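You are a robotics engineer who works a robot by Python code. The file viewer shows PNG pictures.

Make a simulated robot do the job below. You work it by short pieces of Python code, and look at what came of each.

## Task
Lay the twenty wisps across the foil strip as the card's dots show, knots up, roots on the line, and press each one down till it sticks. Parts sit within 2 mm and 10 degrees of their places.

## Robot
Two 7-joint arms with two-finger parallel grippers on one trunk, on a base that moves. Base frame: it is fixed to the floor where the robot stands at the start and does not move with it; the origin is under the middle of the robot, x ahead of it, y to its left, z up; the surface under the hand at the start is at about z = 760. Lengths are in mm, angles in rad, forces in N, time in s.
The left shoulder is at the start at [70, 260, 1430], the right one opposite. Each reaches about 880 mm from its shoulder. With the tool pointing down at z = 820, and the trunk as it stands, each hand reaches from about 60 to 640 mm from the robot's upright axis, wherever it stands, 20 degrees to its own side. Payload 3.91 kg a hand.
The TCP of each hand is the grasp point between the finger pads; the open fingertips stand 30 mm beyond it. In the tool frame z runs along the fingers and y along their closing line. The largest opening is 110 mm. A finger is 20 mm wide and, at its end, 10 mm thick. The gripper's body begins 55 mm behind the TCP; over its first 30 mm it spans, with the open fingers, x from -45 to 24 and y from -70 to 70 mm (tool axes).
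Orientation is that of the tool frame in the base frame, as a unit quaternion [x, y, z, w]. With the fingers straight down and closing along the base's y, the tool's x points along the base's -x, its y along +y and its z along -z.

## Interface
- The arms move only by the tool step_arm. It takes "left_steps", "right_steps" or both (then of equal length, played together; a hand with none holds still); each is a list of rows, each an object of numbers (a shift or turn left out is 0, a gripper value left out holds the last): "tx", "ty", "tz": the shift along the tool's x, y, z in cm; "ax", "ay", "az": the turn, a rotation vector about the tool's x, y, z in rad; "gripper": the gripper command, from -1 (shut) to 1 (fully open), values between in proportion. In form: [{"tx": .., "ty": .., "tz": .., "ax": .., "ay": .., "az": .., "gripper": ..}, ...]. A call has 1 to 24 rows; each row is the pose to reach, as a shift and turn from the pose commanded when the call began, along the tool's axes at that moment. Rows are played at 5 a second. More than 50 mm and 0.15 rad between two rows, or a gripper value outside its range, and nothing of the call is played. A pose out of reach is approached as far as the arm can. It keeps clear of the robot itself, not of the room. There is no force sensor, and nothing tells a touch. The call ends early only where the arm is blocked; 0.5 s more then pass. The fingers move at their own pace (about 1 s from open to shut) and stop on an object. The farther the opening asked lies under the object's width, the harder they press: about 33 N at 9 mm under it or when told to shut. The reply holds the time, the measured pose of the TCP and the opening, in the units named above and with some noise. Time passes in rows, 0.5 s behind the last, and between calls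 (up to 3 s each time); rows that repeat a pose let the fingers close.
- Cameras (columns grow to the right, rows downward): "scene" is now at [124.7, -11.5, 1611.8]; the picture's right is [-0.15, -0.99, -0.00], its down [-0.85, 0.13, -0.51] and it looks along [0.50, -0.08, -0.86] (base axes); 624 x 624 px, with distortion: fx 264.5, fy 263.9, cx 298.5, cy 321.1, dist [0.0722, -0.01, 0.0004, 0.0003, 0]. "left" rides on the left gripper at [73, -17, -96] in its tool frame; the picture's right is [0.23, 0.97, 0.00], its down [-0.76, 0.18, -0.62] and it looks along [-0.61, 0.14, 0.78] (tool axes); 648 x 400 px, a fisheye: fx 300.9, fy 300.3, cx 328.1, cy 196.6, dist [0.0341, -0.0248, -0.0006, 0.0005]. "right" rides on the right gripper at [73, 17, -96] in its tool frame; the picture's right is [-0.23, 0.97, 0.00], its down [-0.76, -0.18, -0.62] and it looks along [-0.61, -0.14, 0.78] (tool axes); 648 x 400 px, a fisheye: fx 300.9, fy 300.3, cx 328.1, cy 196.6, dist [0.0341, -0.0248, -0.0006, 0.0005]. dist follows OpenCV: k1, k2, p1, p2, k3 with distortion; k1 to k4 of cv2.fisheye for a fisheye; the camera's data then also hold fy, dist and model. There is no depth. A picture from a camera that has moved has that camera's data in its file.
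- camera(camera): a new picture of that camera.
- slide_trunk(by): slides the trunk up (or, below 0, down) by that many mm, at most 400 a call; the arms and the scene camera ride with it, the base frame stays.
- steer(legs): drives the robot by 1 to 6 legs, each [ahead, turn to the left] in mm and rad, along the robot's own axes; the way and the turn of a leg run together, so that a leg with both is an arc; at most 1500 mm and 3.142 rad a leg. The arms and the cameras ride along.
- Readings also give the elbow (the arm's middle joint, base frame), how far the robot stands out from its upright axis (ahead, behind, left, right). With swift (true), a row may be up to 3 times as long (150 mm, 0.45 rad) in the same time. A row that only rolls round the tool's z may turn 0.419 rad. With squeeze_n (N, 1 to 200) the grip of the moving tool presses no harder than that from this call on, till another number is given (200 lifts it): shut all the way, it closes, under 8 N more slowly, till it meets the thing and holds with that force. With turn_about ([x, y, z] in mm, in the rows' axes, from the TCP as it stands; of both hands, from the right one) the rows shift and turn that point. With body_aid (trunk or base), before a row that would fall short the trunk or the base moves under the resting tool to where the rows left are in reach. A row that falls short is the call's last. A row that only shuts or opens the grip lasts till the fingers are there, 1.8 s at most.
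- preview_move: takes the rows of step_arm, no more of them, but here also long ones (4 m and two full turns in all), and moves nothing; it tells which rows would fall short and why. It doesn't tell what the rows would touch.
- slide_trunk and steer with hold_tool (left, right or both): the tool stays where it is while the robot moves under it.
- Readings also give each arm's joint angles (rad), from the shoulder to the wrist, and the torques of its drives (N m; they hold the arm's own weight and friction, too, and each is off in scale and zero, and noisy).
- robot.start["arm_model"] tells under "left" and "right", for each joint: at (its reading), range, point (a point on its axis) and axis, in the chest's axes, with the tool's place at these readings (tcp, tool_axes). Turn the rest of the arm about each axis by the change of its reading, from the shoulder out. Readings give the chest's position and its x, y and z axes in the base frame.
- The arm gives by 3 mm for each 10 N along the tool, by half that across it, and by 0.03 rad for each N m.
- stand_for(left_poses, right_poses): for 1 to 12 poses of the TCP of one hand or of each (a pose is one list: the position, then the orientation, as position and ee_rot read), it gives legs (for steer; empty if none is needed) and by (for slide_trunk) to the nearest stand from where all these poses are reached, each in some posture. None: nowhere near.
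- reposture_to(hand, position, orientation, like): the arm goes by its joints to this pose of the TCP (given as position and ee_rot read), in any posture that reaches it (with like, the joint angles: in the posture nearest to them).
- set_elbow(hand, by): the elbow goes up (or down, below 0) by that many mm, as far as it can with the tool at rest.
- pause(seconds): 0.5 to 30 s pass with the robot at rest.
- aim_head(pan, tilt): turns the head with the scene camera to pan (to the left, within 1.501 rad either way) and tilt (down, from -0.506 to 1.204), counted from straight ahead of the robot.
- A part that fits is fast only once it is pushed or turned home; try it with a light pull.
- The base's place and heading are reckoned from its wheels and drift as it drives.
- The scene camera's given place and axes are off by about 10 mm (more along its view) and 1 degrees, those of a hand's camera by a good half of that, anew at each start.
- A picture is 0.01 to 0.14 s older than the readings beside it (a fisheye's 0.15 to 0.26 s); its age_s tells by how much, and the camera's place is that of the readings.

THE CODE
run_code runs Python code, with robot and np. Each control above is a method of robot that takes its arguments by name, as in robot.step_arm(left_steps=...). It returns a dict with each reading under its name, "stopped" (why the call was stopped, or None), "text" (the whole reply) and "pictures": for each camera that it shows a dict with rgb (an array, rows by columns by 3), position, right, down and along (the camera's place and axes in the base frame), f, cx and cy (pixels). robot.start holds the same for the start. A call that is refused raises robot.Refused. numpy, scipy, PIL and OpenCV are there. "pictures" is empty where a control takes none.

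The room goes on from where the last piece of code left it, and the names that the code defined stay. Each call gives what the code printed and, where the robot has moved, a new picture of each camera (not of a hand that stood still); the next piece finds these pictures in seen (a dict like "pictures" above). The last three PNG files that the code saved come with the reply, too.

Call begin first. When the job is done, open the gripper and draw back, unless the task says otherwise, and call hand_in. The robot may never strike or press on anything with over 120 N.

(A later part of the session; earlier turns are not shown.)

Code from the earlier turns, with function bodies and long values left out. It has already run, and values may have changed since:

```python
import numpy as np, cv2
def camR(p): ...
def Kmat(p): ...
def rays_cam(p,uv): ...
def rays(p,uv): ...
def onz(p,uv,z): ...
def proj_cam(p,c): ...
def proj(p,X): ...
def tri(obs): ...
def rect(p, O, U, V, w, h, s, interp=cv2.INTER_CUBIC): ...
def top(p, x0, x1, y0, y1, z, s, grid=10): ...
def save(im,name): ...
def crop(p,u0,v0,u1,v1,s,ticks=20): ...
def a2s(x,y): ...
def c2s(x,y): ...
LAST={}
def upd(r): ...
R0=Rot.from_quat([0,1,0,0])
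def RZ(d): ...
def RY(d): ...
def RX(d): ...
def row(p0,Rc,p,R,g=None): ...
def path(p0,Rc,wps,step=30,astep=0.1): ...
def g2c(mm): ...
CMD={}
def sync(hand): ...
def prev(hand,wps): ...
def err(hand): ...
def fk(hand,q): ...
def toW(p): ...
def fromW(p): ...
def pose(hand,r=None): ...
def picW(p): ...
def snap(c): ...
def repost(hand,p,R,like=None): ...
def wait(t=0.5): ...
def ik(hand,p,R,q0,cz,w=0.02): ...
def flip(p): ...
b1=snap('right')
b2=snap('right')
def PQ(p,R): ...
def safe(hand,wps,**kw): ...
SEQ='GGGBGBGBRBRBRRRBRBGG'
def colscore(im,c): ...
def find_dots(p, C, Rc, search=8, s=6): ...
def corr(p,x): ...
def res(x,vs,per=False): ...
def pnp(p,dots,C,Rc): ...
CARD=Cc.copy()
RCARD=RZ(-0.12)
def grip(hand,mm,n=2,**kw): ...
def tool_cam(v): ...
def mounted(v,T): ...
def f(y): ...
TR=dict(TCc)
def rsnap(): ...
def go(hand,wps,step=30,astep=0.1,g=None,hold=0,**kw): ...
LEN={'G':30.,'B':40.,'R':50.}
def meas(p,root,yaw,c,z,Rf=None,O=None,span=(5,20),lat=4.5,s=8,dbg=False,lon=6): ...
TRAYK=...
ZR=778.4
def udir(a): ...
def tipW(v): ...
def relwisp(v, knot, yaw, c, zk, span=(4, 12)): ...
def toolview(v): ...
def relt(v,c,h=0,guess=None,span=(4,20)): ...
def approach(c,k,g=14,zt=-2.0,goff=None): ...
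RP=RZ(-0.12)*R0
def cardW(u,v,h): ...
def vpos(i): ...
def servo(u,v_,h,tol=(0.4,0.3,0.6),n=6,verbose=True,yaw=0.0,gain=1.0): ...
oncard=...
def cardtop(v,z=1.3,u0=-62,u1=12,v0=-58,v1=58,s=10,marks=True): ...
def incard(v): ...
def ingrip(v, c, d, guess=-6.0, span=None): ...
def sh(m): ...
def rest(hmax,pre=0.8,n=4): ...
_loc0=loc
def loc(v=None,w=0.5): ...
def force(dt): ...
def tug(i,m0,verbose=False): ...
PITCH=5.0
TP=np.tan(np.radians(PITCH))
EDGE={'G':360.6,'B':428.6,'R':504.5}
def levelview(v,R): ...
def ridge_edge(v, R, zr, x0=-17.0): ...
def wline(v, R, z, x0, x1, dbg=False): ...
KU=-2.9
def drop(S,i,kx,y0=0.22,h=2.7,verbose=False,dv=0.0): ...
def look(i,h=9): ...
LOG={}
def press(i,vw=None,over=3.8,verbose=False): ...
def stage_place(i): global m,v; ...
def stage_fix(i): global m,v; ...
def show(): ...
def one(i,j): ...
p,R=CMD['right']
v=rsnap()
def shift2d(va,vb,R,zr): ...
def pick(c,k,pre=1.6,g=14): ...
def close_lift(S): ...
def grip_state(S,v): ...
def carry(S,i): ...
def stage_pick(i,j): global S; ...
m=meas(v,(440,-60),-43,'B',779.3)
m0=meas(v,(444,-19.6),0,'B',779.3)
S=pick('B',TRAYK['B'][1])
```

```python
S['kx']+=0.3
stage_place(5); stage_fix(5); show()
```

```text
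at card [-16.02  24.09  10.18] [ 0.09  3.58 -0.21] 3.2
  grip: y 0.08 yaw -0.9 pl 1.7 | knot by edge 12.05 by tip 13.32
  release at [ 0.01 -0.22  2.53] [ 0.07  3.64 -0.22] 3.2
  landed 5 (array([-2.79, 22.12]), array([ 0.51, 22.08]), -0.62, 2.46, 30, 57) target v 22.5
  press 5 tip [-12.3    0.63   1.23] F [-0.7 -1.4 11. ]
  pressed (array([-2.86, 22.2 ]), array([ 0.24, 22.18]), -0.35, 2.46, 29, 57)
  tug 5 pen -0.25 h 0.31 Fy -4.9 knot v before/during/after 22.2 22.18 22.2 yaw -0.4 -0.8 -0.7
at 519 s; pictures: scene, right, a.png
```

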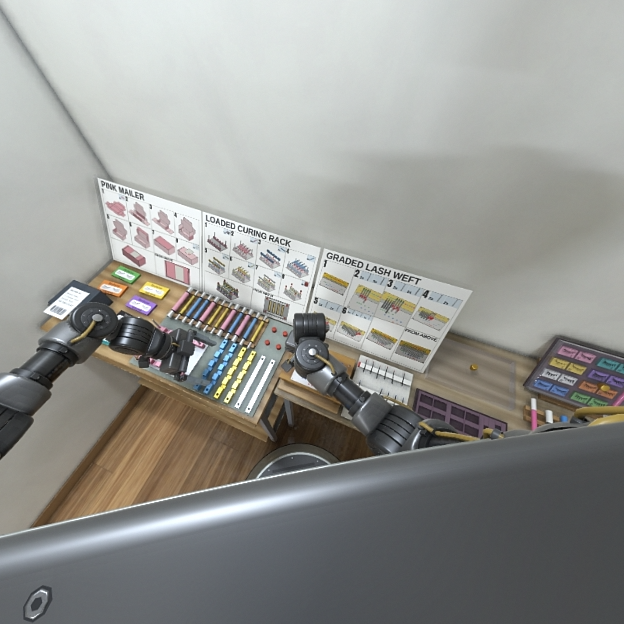

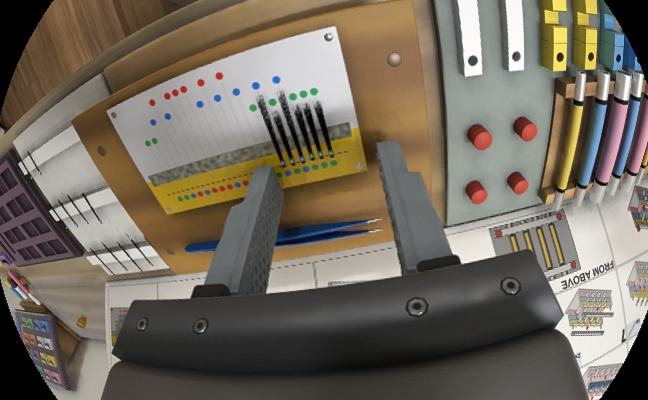

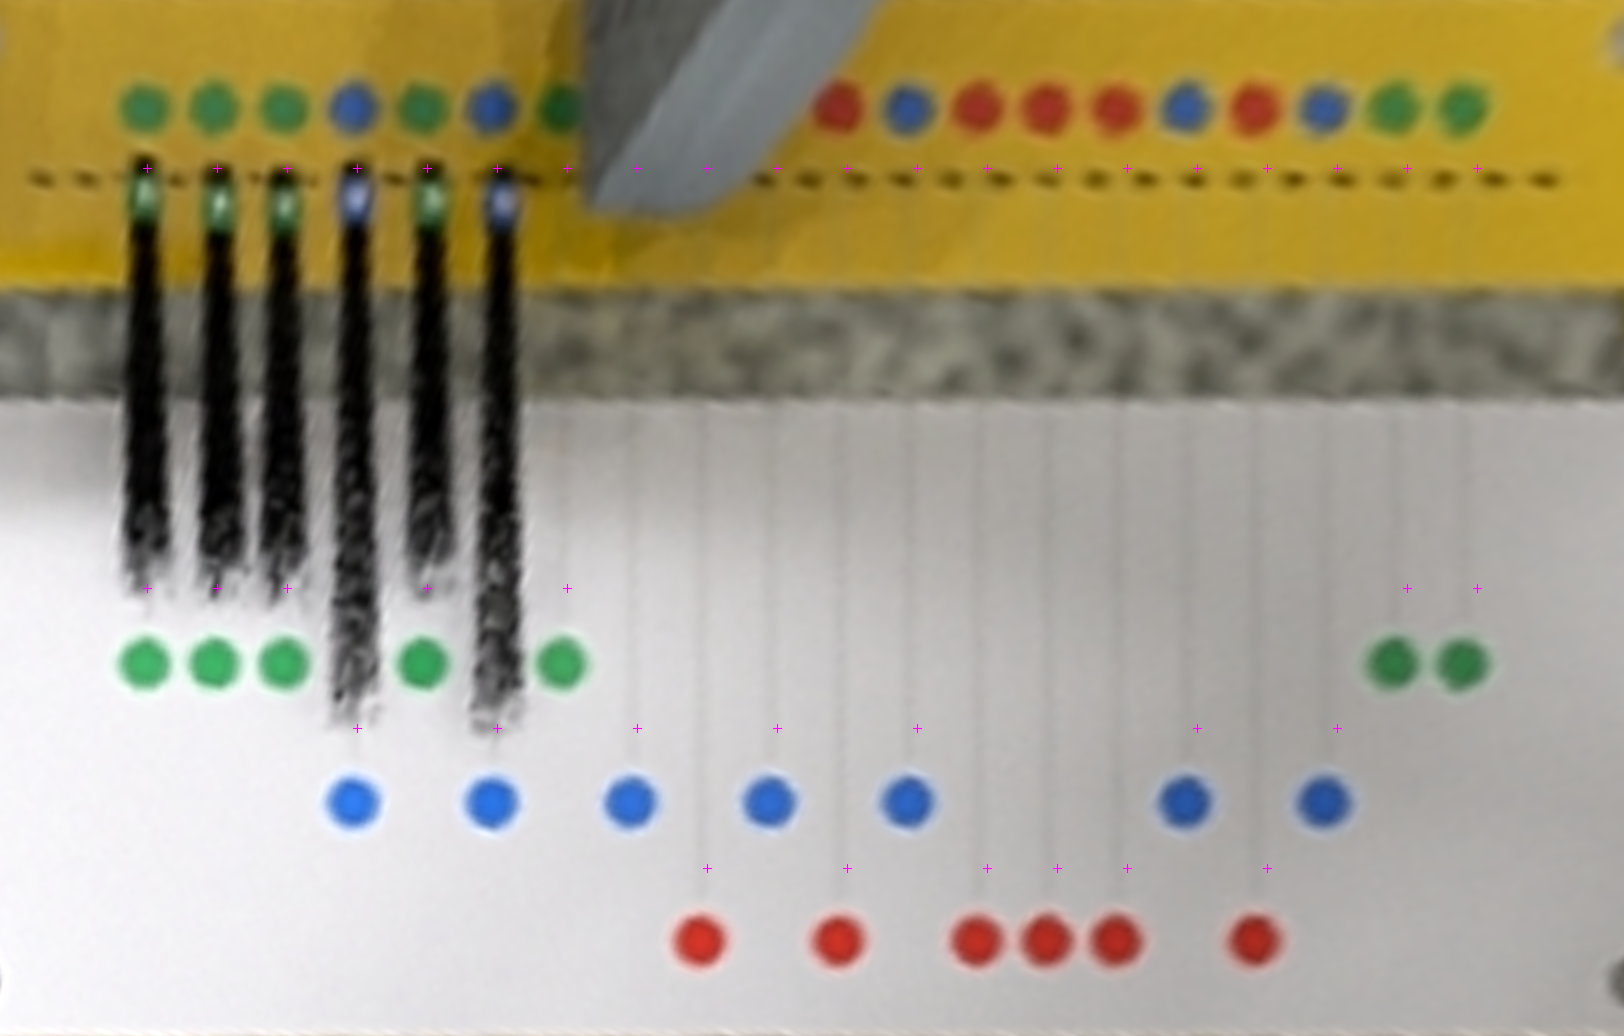

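```python
def tug(i,m0,verbose=False):
    if abs(LAST['right_opening']-50)>2: grip('right',50,3)
    g=LAST['right_opening']; roll=1.8
    vw=m0['knot'][1]
    vt=vw-1.5-1.3+g/2; hc=g/2*np.sin(np.radians(roll)); R=RX(roll)*RP
    T=cardW(3.8,vt,0)
    go('right',[(T+[0,0,7],R)],hold=1)
    tip,ang,v=servo(3.8,vt,hc+3.2,tol=(0.8,0.5,1.2),gain=0.75,verbose=verbose)
    assert abs(tip[1]-vt)<0.9
    t0=np.array(LAST['right_joint torques']); tot=0
    for k in range(14):
        pen=tip[1]-g/2-(vw-1.5); h=tip[2]-hc; F=force(np.array(LAST['right_joint torques'])-t0)
        if verbose: print('  tug pen %.2f h %.2f'%(pen,h),F.round(1))
        if pen>0.55 and h<1.1: break
        if h>0.95:
            d=[0,-1.0,0] if pen>-0.3 else [0,0,-max(h-0.6,0.4)]
        elif F[2]>2.0: d=[0,0,0.6]
        elif abs(F[1])>5.5: break
        else: d=[0,min(1.2,1.0-pen),0]
        tot+=d[1]; p,Rr=CMD['right']; go('right',[(p+d,Rr)],hold=1); tip,ang,v=loc()
    pen=tip[1]-g/2-(vw-1.5); F=force(np.array(LAST['right_joint torques'])-t0); m1=oncard(v,i); v1=v; h=tip[2]-hc
    p,Rr=CMD['right']; go('right',[(p+[0,-max(tot,2)-0.5,0],Rr),(p+[0,-max(tot,2)-0.5,8],Rr)],step=3,hold=1)
    tip,ang,v=loc(); m2=oncard(v,i)
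    m2['defl']=-9 if m1 is None else m1['knot'][1]-vw
    print('  tug',i,'pen %.2f h %.2f Fy %.1f'%(pen,h,F[1]),'knot v before/during/after',round(vw,2),None if m1 is None else round(m1['knot'][1],2),round(m2['knot'][1],2),'yaw',round(m0['yaw'],1),None if m1 is None else round(m1['yaw'],1),round(m2['yaw'],1))
    return v1,v,m2
def check(i,m):
    for k in range(3):
        v1,v,m2=tug(i,m)
        assert abs(m2['knot'][1]-m['knot'][1])<0.2,'did not spring back'
        if m2['defl']>0.33: LOG[i]=(m,m2); return
    raise RuntimeError('check inconclusive')
def stage_fix(i):
    global v,m
    assert m is not None and abs(m['knot'][0]-KU)<1.0 and abs(m['knot'][1]-vpos(i))<0.8 and abs(m['yaw'])<2.5,'landed off'
    vp,F=press(i,m['knot'][1]-9*np.tan(np.radians(m['yaw'])))
    v,m=look(i); print('  pressed',sh(m))
    check(i,m)
check(5,m); one(6,5); show()
```

```text
tug 5 pen 0.61 h 0.51 Fy -2.9 knot v before/during/after 22.2 22.67 22.23 yaw -0.4 2.1 -0.3
wisp 6 G from 5
  down (array([ 6.01, -0.73]), array([ 9.11, -0.72]), 0.19, 2.39, 13, 33) lat -0.75 edge -16.24 (28) F [ 0.4 -0.9  3.1] pre 2.8
  closed [(3.1, 7.2), (3.1, 6.5), (3.1, 3.3), (3.1, 0.5)] shift [0.52 0.89] 0.96 knot ahead 6.53
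  lifted 3.1
  grip: y 0.15 yaw 1.4 pl 2.8 | knot by edge 6.53 by tip 5.92
  at card [-9.88 17.63 10.13] [ 0.    4.75 -0.04] 3.1
  grip: y 0.23 yaw 0.1 pl 2.8 | knot by edge 6.53 by tip 6.34
  release at [ 0.18 -0.18  2.46] [ 0.02  4.79 -0.05] 3.1
  landed 6 (array([-2.26, 17.54]), array([ 0.74, 17.53]), -0.05, 2.48, 20, 37) target v 17.5
  press 6 tip [-12.44   1.     1.49] F [-0.5 -0.9 11.5]
  pressed (array([-2.72, 17.58]), array([ 0.83, 17.6 ]), 0.19, 2.58, 19, 37)
  tug 6 pen 0.26 h 1.32 Fy -2.5 knot v before/during/after 17.58 17.84 17.63 yaw 0.2 1.3 0.2
  tug 6 pen 0.60 h 0.46 Fy -4.2 knot v before/during/after 17.58 18.01 17.6 yaw 0.2 2.4 0.1
at 597 s; pictures: scene, right, a.png
```

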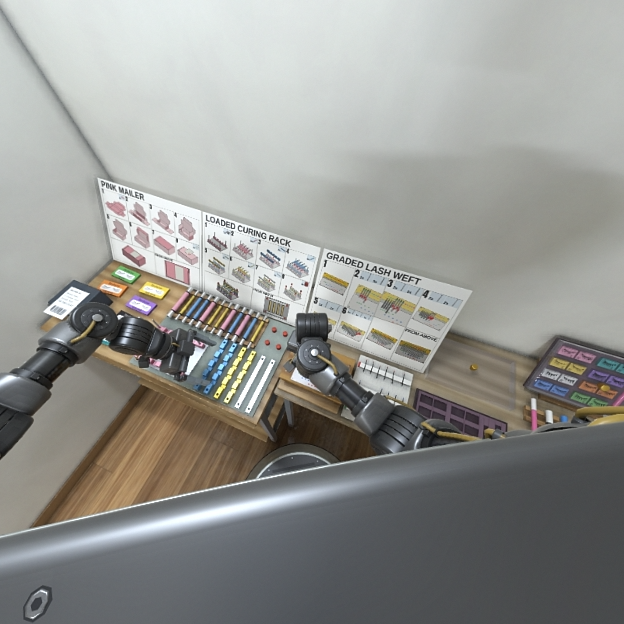

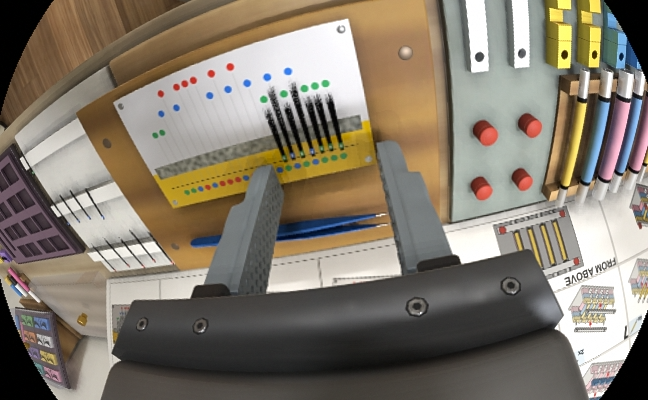

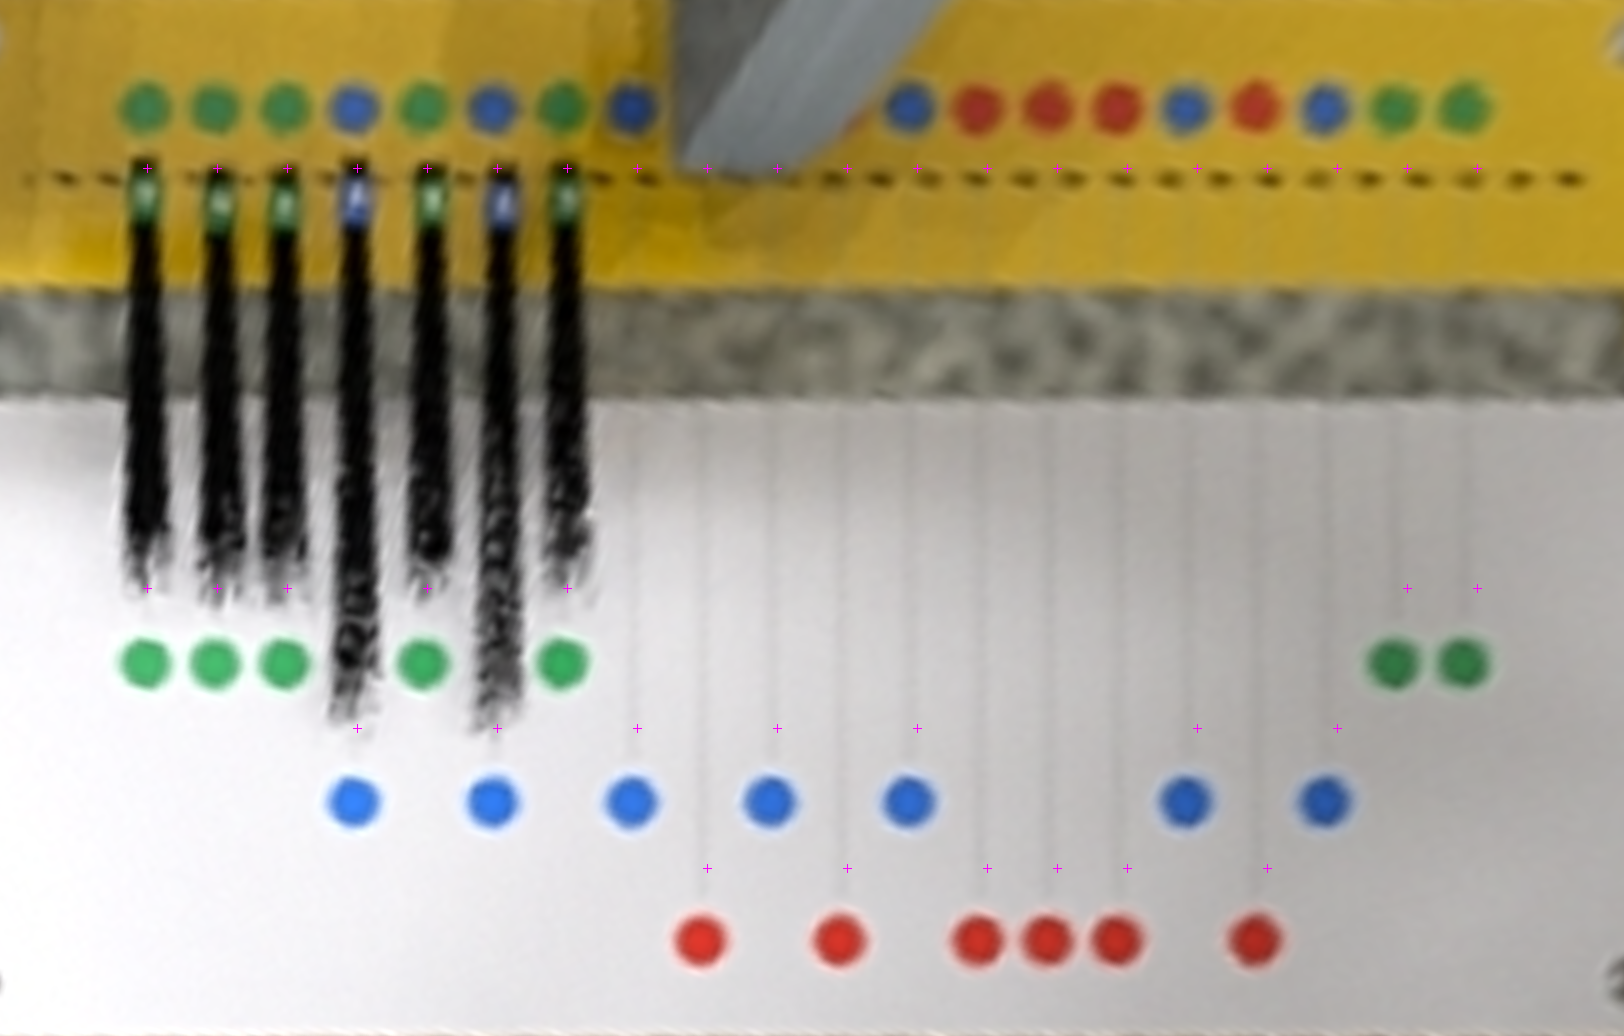

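```python
def unf(x,y,u0,v0,s): return (647-(u0+x/s-.5),399-(v0+y/s-.5))
B1=mounted(b1,TR); B2=mounted(b2,TR)
A,ea=tri([(B1,unf(353,237,150,100,4)),(B2,unf(1192,540,100,80,3))]); Bq,eb=tri([(B1,unf(403,558,150,100,4)),(B2,unf(1226,706,100,80,3))])
E=onz(B1,unf(1031,648,150,100,4),760)[0]
print(A.round(0),np.round(ea,1),Bq.round(0),np.round(eb,1),E.round(0),'lean',np.degrees(np.arctan2(A[0]-E[0],A[2]-E[2])))
def stage_place(i):
    global v,m
    b,kt=carry(S,i)
    assert 2.25<LAST['right_opening']<3.5 and abs(kt-S['kx'])<2.2,'changed in the grip'
    v,m=drop(S,i,S['kx'],y0=0.12)
def stage_fix(i):
    global v,m
    assert m is not None and abs(m['knot'][0]-KU)<1.0 and abs(m['knot'][1]-vpos(i))<0.8 and abs(m['yaw'])<2.5,'landed off'
    vp,F=press(i,m['knot'][1]-9*np.tan(np.radians(m['yaw']))-0.4)
    v,m=look(i); print('  pressed',sh(m))
    check(i,m)
one(7,3); show()
```

```text
[601. -97. 844.] [0.7 0.5] [571. -97. 798.] [0.5 0.3] [ 559. -204.  760.] lean 26.305956011543625
wisp 7 B from 3
  down (array([15.02, -2.15]), array([18.25, -2.53]), -6.67, 2.25, 20, 33) lat -0.39 edge -16.66 (43) F [-0.5 -1.1  3.7] pre 2.2
  closed [(3.1, 4.6), (3.1, 0.8), (3.1, 2.0), (3.1, 1.6), (3.1, 1.3), (3.1, 1.7), (3.1, 0.8)] shift [-0.35  0.41] 0.95 knot ahead 14.77
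  lifted 3.1
  grip: y 0.10 yaw -1.0 pl 2.5 | knot by edge 14.77 by tip 14.46
  at card [-17.71  13.79  11.12] [0.15 4.64 0.02] 3.3
  grip: y -0.03 yaw 1.0 pl 1.8 | knot by edge 14.77 by tip 13.79
  release at [-0.11 -0.1   3.21] [0.17 4.64 0.05] 3.3
  landed 7 (array([-2.61, 12.52]), array([ 0.54, 12.51]), -0.11, 2.38, 33, 57) target v 12.5
  press 7 tip [-11.37   0.1    1.14] F [-0.5 -1.8  9. ]
  pressed (array([-3.01, 12.53]), array([ 0.34, 12.54]), 0.05, 2.43, 31, 57)
  tug 7 pen 0.60 h 0.39 Fy -3.0 knot v before/during/after 12.53 12.92 12.57 yaw 0.0 2.0 0.0
at 647 s; pictures: scene, right, a.png
```

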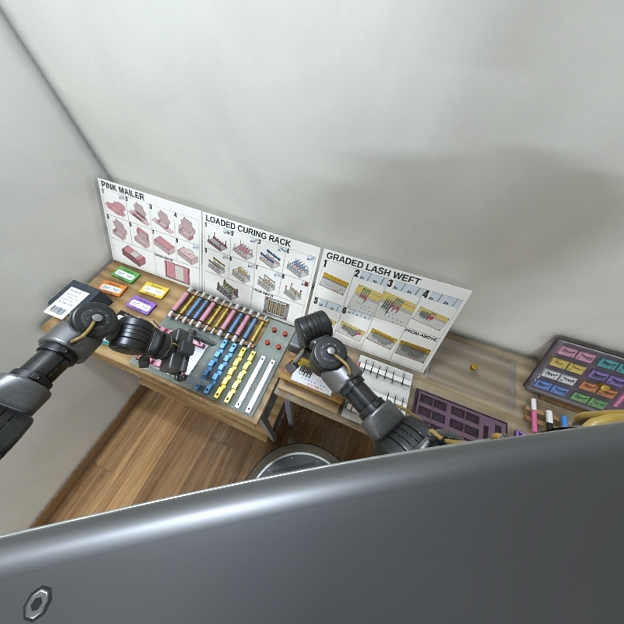

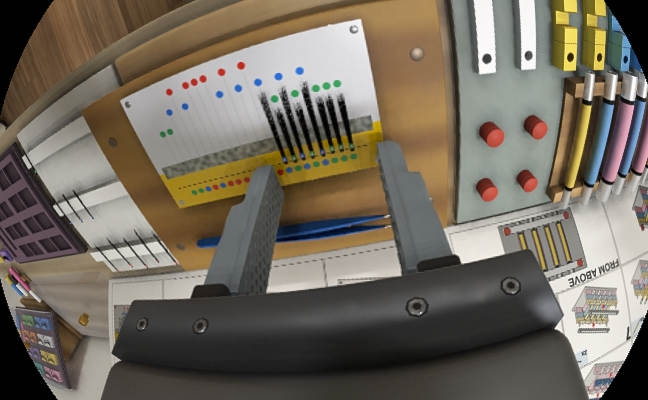

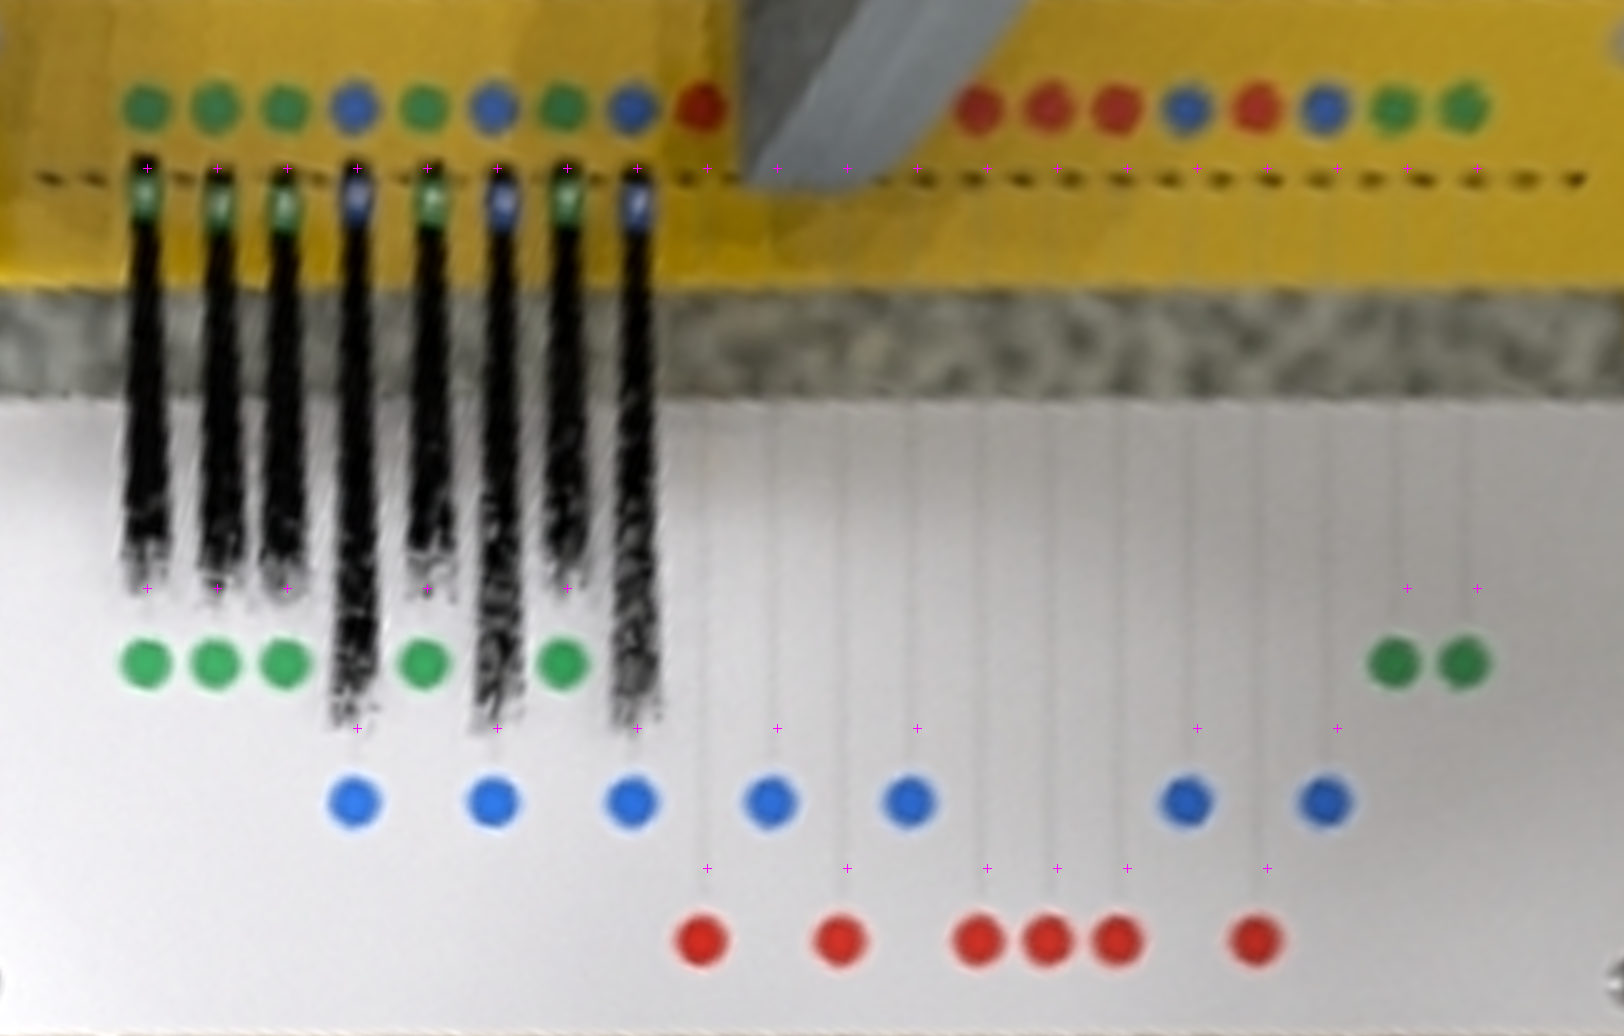

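```python
stage_pick(8,2); stage_place(8)
save(np.hstack([crop(flip(S[k]),290,185,360,345,6.5,0) for k in ('va','vc','vd')]),'b.png'); show()
```

```text
wisp 8 R from 2
  down (array([10.42,  0.23]), array([13.77,  0.2 ]), -0.59, 2.04, 25, 33) lat 0.34 edge -15.34 (42) F [-0.8 -0.9  4.5] pre 3.4
  closed [(2.4, 5.9), (2.6, 2.7), (2.6, 3.0), (2.6, 0.6)] shift [-0.65 -0.72] 0.96 knot ahead 9.77
  lifted 2.6
  grip: y 0.02 yaw 0.5 pl 2.6 | knot by edge 9.77 by tip 10.37
  at card [-13.46   8.68  10.31] [ 0.12  4.85 -0.12] 2.6
  grip: y 0.03 yaw 0.7 pl 2.7 | knot by edge 9.77 by tip 10.22
  release at [-0.08  0.02  2.3 ] [ 0.13  4.83 -0.13] 2.6
  landed 8 (array([-3.03,  7.61]), array([0.52, 7.61]), 0.02, 2.45, 33, 77) target v 7.5
at 686 s; pictures: scene, right, b.png, a.png
```

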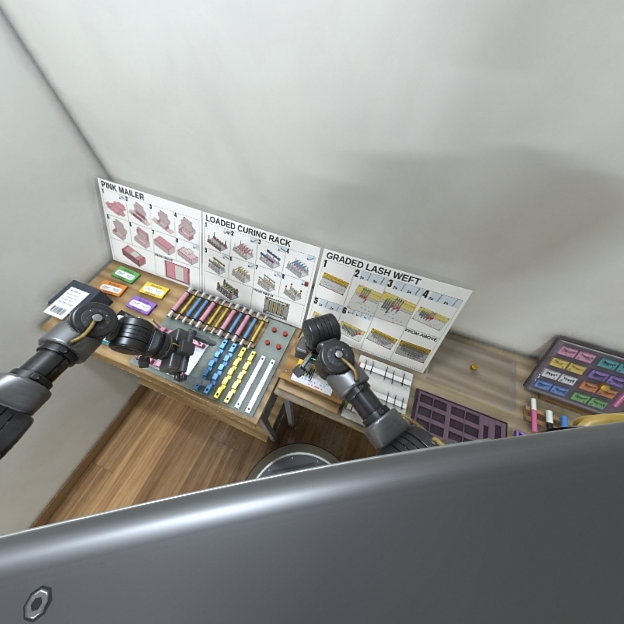

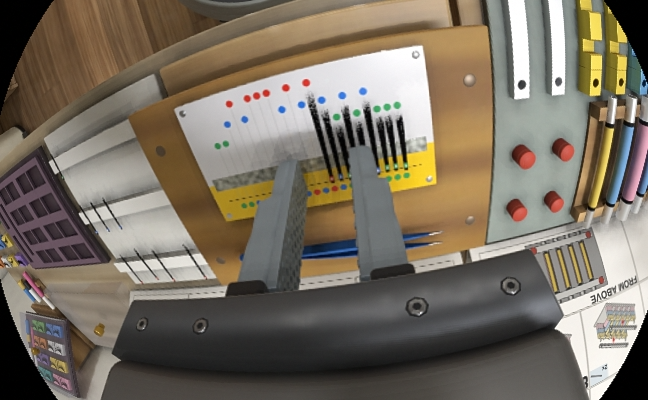

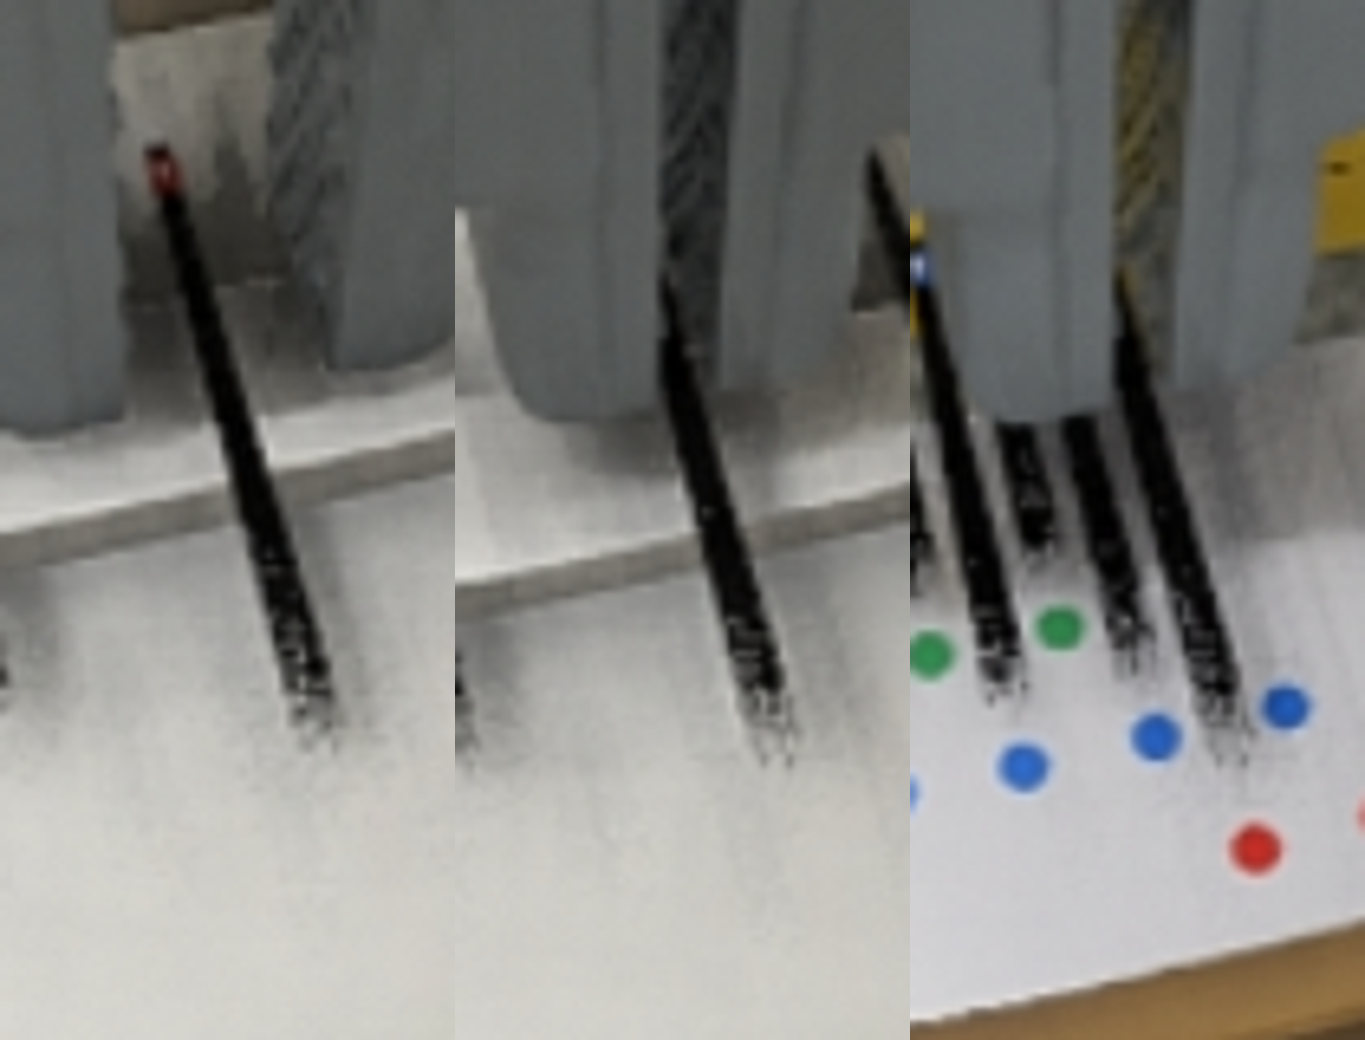

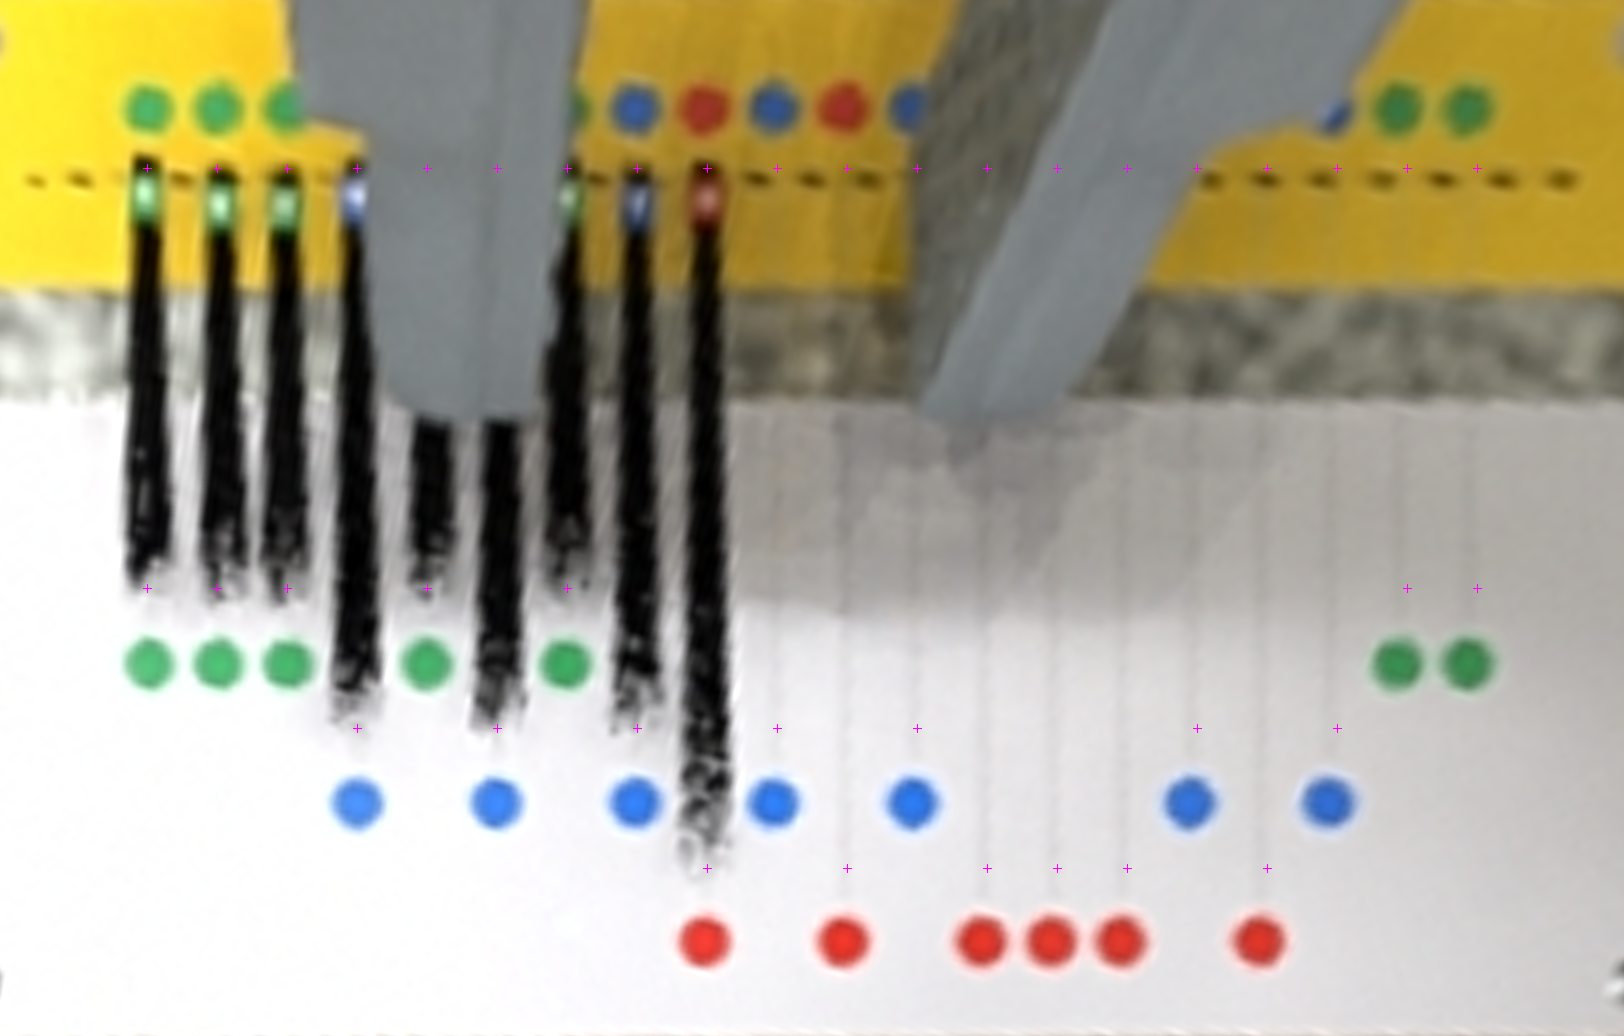

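```python
_carry0=carry
def carry(S,i):
    out=_carry0(S,i)
    tip,ang,v=_loc0(S['vd']); off=tip-[KU-S['kx'],vpos(i),9.3]
    CMD['right']=(CMD['right'][0]+0.3*RCARD.apply(off),CMD['right'][1])
    return out
stage_fix(8); one(9,4); show()
```

```text
press 8 tip [-12.66   0.2    1.35] F [-1.6 -1.1  9.9]
  pressed (array([-2.85,  7.61]), array([0.45, 7.61]), 0.03, 2.53, 32, 77)
  tug 8 pen 0.72 h 0.38 Fy -3.5 knot v before/during/after 7.61 8.01 7.63 yaw 0.0 2.3 -0.1
wisp 9 B from 4
  down (array([12.22, -0.81]), array([15.17, -0.82]), -0.2, 2.24, 18, 33) lat -0.77 edge -15.55 (40) F [-0.8 -2.2  6.1] pre 4.0
  closed [(3.1, 6.6), (3.1, 6.5), (3.1, 2.8), (3.1, 3.7), (3.0, 0.2)] shift [0.28 0.  ] 0.98 knot ahead 12.50
  lifted 3.0
  grip: y 0.10 yaw 0.5 pl 2.3 | knot by edge 12.50 by tip 12.09
  at card [-15.79   3.38  10.74] [ 0.16  4.92 -0.11] 3.0
  grip: y 0.15 yaw 0.2 pl 2.3 | knot by edge 12.50 by tip 12.21
  release at [0.09 0.04 2.4 ] [ 0.22  4.95 -0.1 ] 3.0
  landed 9 (array([-3.2,  2.6]), array([-0.  ,  2.59]), -0.29, 2.46, 30, 57) target v 2.5
  press 9 tip [-11.93  -0.05   1.12] F [-1.1 -1.9  9.9]
  pressed (array([-3.53,  2.61]), array([0.12, 2.61]), -0.08, 2.41, 37, 57)
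  tug 9 pen 0.78 h 0.38 Fy -4.0 knot v before/during/after 2.61 3.27 2.61 yaw -0.1 3.4 -0.4
at 760 s; pictures: scene, right, a.png
```

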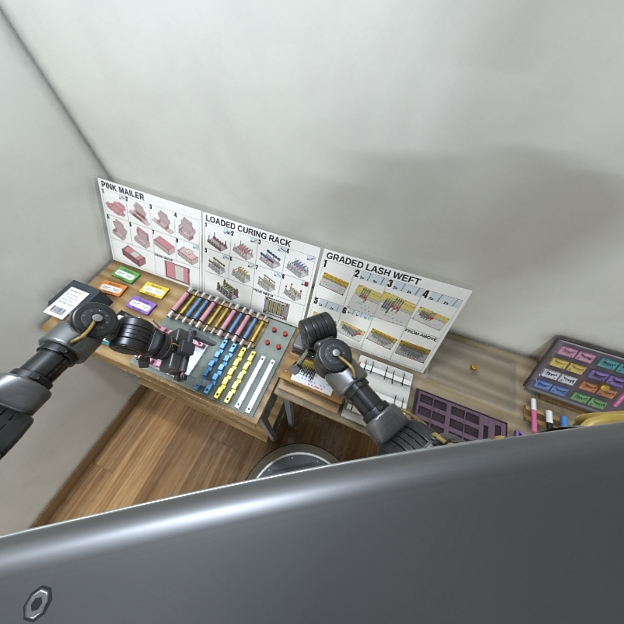

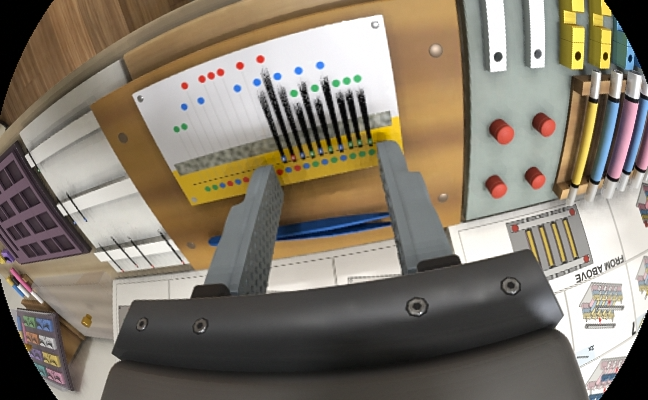

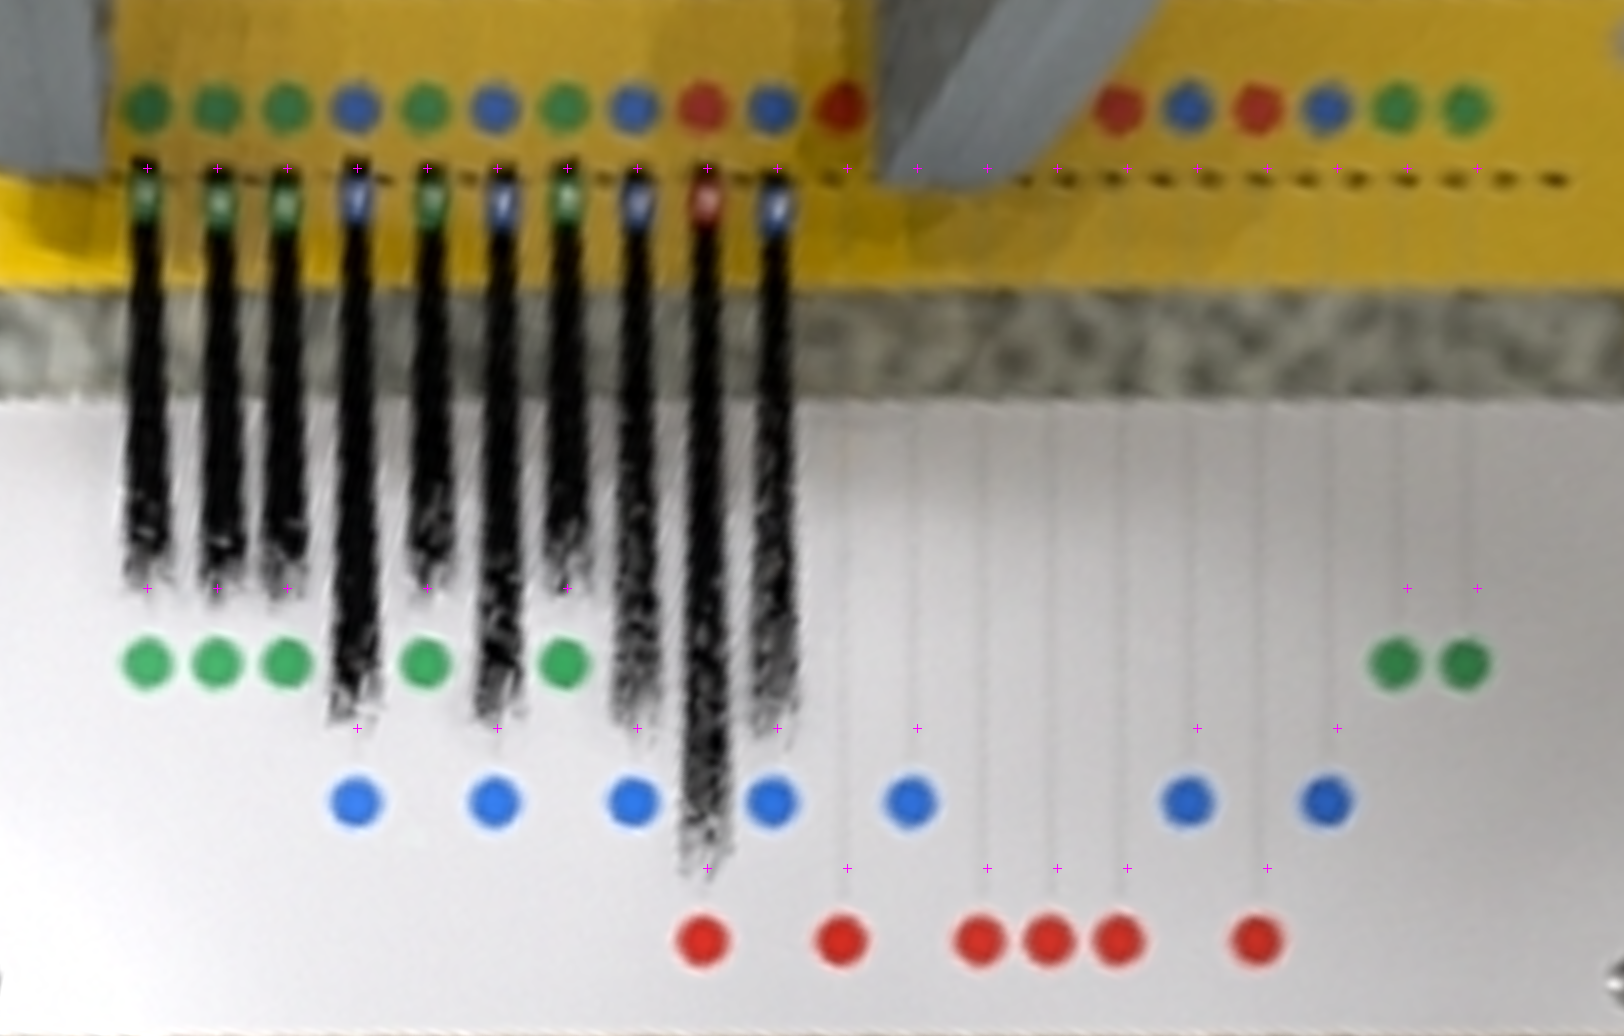

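```python
CMD['right']=(CMD['right'][0]+[0,0,0.9],CMD['right'][1])
one(10,1); one(11,5); show()
```

```text
wisp 10 R from 1
  down (array([15.5 , -0.54]), array([18.7 , -0.54]), 0.03, 2.16, 27, 33) lat -0.55 edge -17.25 (42) F [-0.6 -0.9  4. ] pre 2.2
  closed [(3.1, 3.9), (3.1, 4.0), (3.1, 0.9), (3.1, 0.1)] shift [ 0.15 -0.04] 0.96 knot ahead 15.65
  lifted 3.1
  grip: y 0.15 yaw -0.0 pl 2.5 | knot by edge 15.65 by tip 16.26
  at card [-19.35  -1.3    9.88] [ 0.12  5.03 -0.12] 3.1
  grip: y 0.14 yaw 0.9 pl 2.2 | knot by edge 15.65 by tip 16.45
  release at [-0.35 -0.3   2.38] [ 0.2   5.04 -0.09] 3.1
  landed 10 (array([-3.43, -2.59]), array([ 0.22, -2.6 ]), -0.18, 2.48, 35, 77) target v -2.5
  press 10 tip [-11.45   0.47   1.39] F [1.2 0.1 9.6]
  pressed (array([-3.6 , -2.67]), array([ 0.35, -2.69]), -0.31, 2.48, 44, 77)
  tug 10 pen 0.57 h 0.46 Fy -2.4 knot v before/during/after -2.67 -2.37 -2.71 yaw -0.3 1.4 -0.6
  tug 10 pen 0.73 h 0.45 Fy -3.6 knot v before/during/after -2.67 -2.18 -2.7 yaw -0.3 2.4 -0.6
wisp 11 B from 5
  down (array([11.24,  0.21]), array([14.34,  0.18]), -0.43, 2.24, 22, 33) lat 0.29 edge -16.51 (39) F [-0.2 -0.9  2.9] pre 2.2
  closed [(3.0, 2.6), (3.0, 3.1), (2.8, 0.1)] shift [-0.2  -0.12] 0.98 knot ahead 11.04
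  lifted 2.8
  grip: y 0.10 yaw 0.6 pl 2.1 | knot by edge 11.04 by tip 11.13
  at card [-14.43  -7.21   9.57] [ 0.05  4.74 -0.09] 2.8
  grip: y 0.13 yaw 1.4 pl 2.3 | knot by edge 11.04 by tip 11.49
  release at [-0.26  0.25  2.96] [ 0.06  4.78 -0.08] 2.8
  landed 11 (array([-3.57, -7.18]), array([-0.17, -7.2 ]), -0.3, 2.4, 36, 57) target v -7.5
  press 11 tip [-11.69   1.01   1.43] F [ 1.3 -2.1  9. ]
  pressed (array([-3.59, -7.12]), array([-0.29, -7.13]), -0.15, 2.39, 21, 57)
  tug 11 pen 0.70 h 0.39 Fy -3.2 knot v before/during/after -7.12 -6.59 -7.06 yaw -0.2 2.6 -0.0
at 860 s; pictures: scene, right, a.png
```

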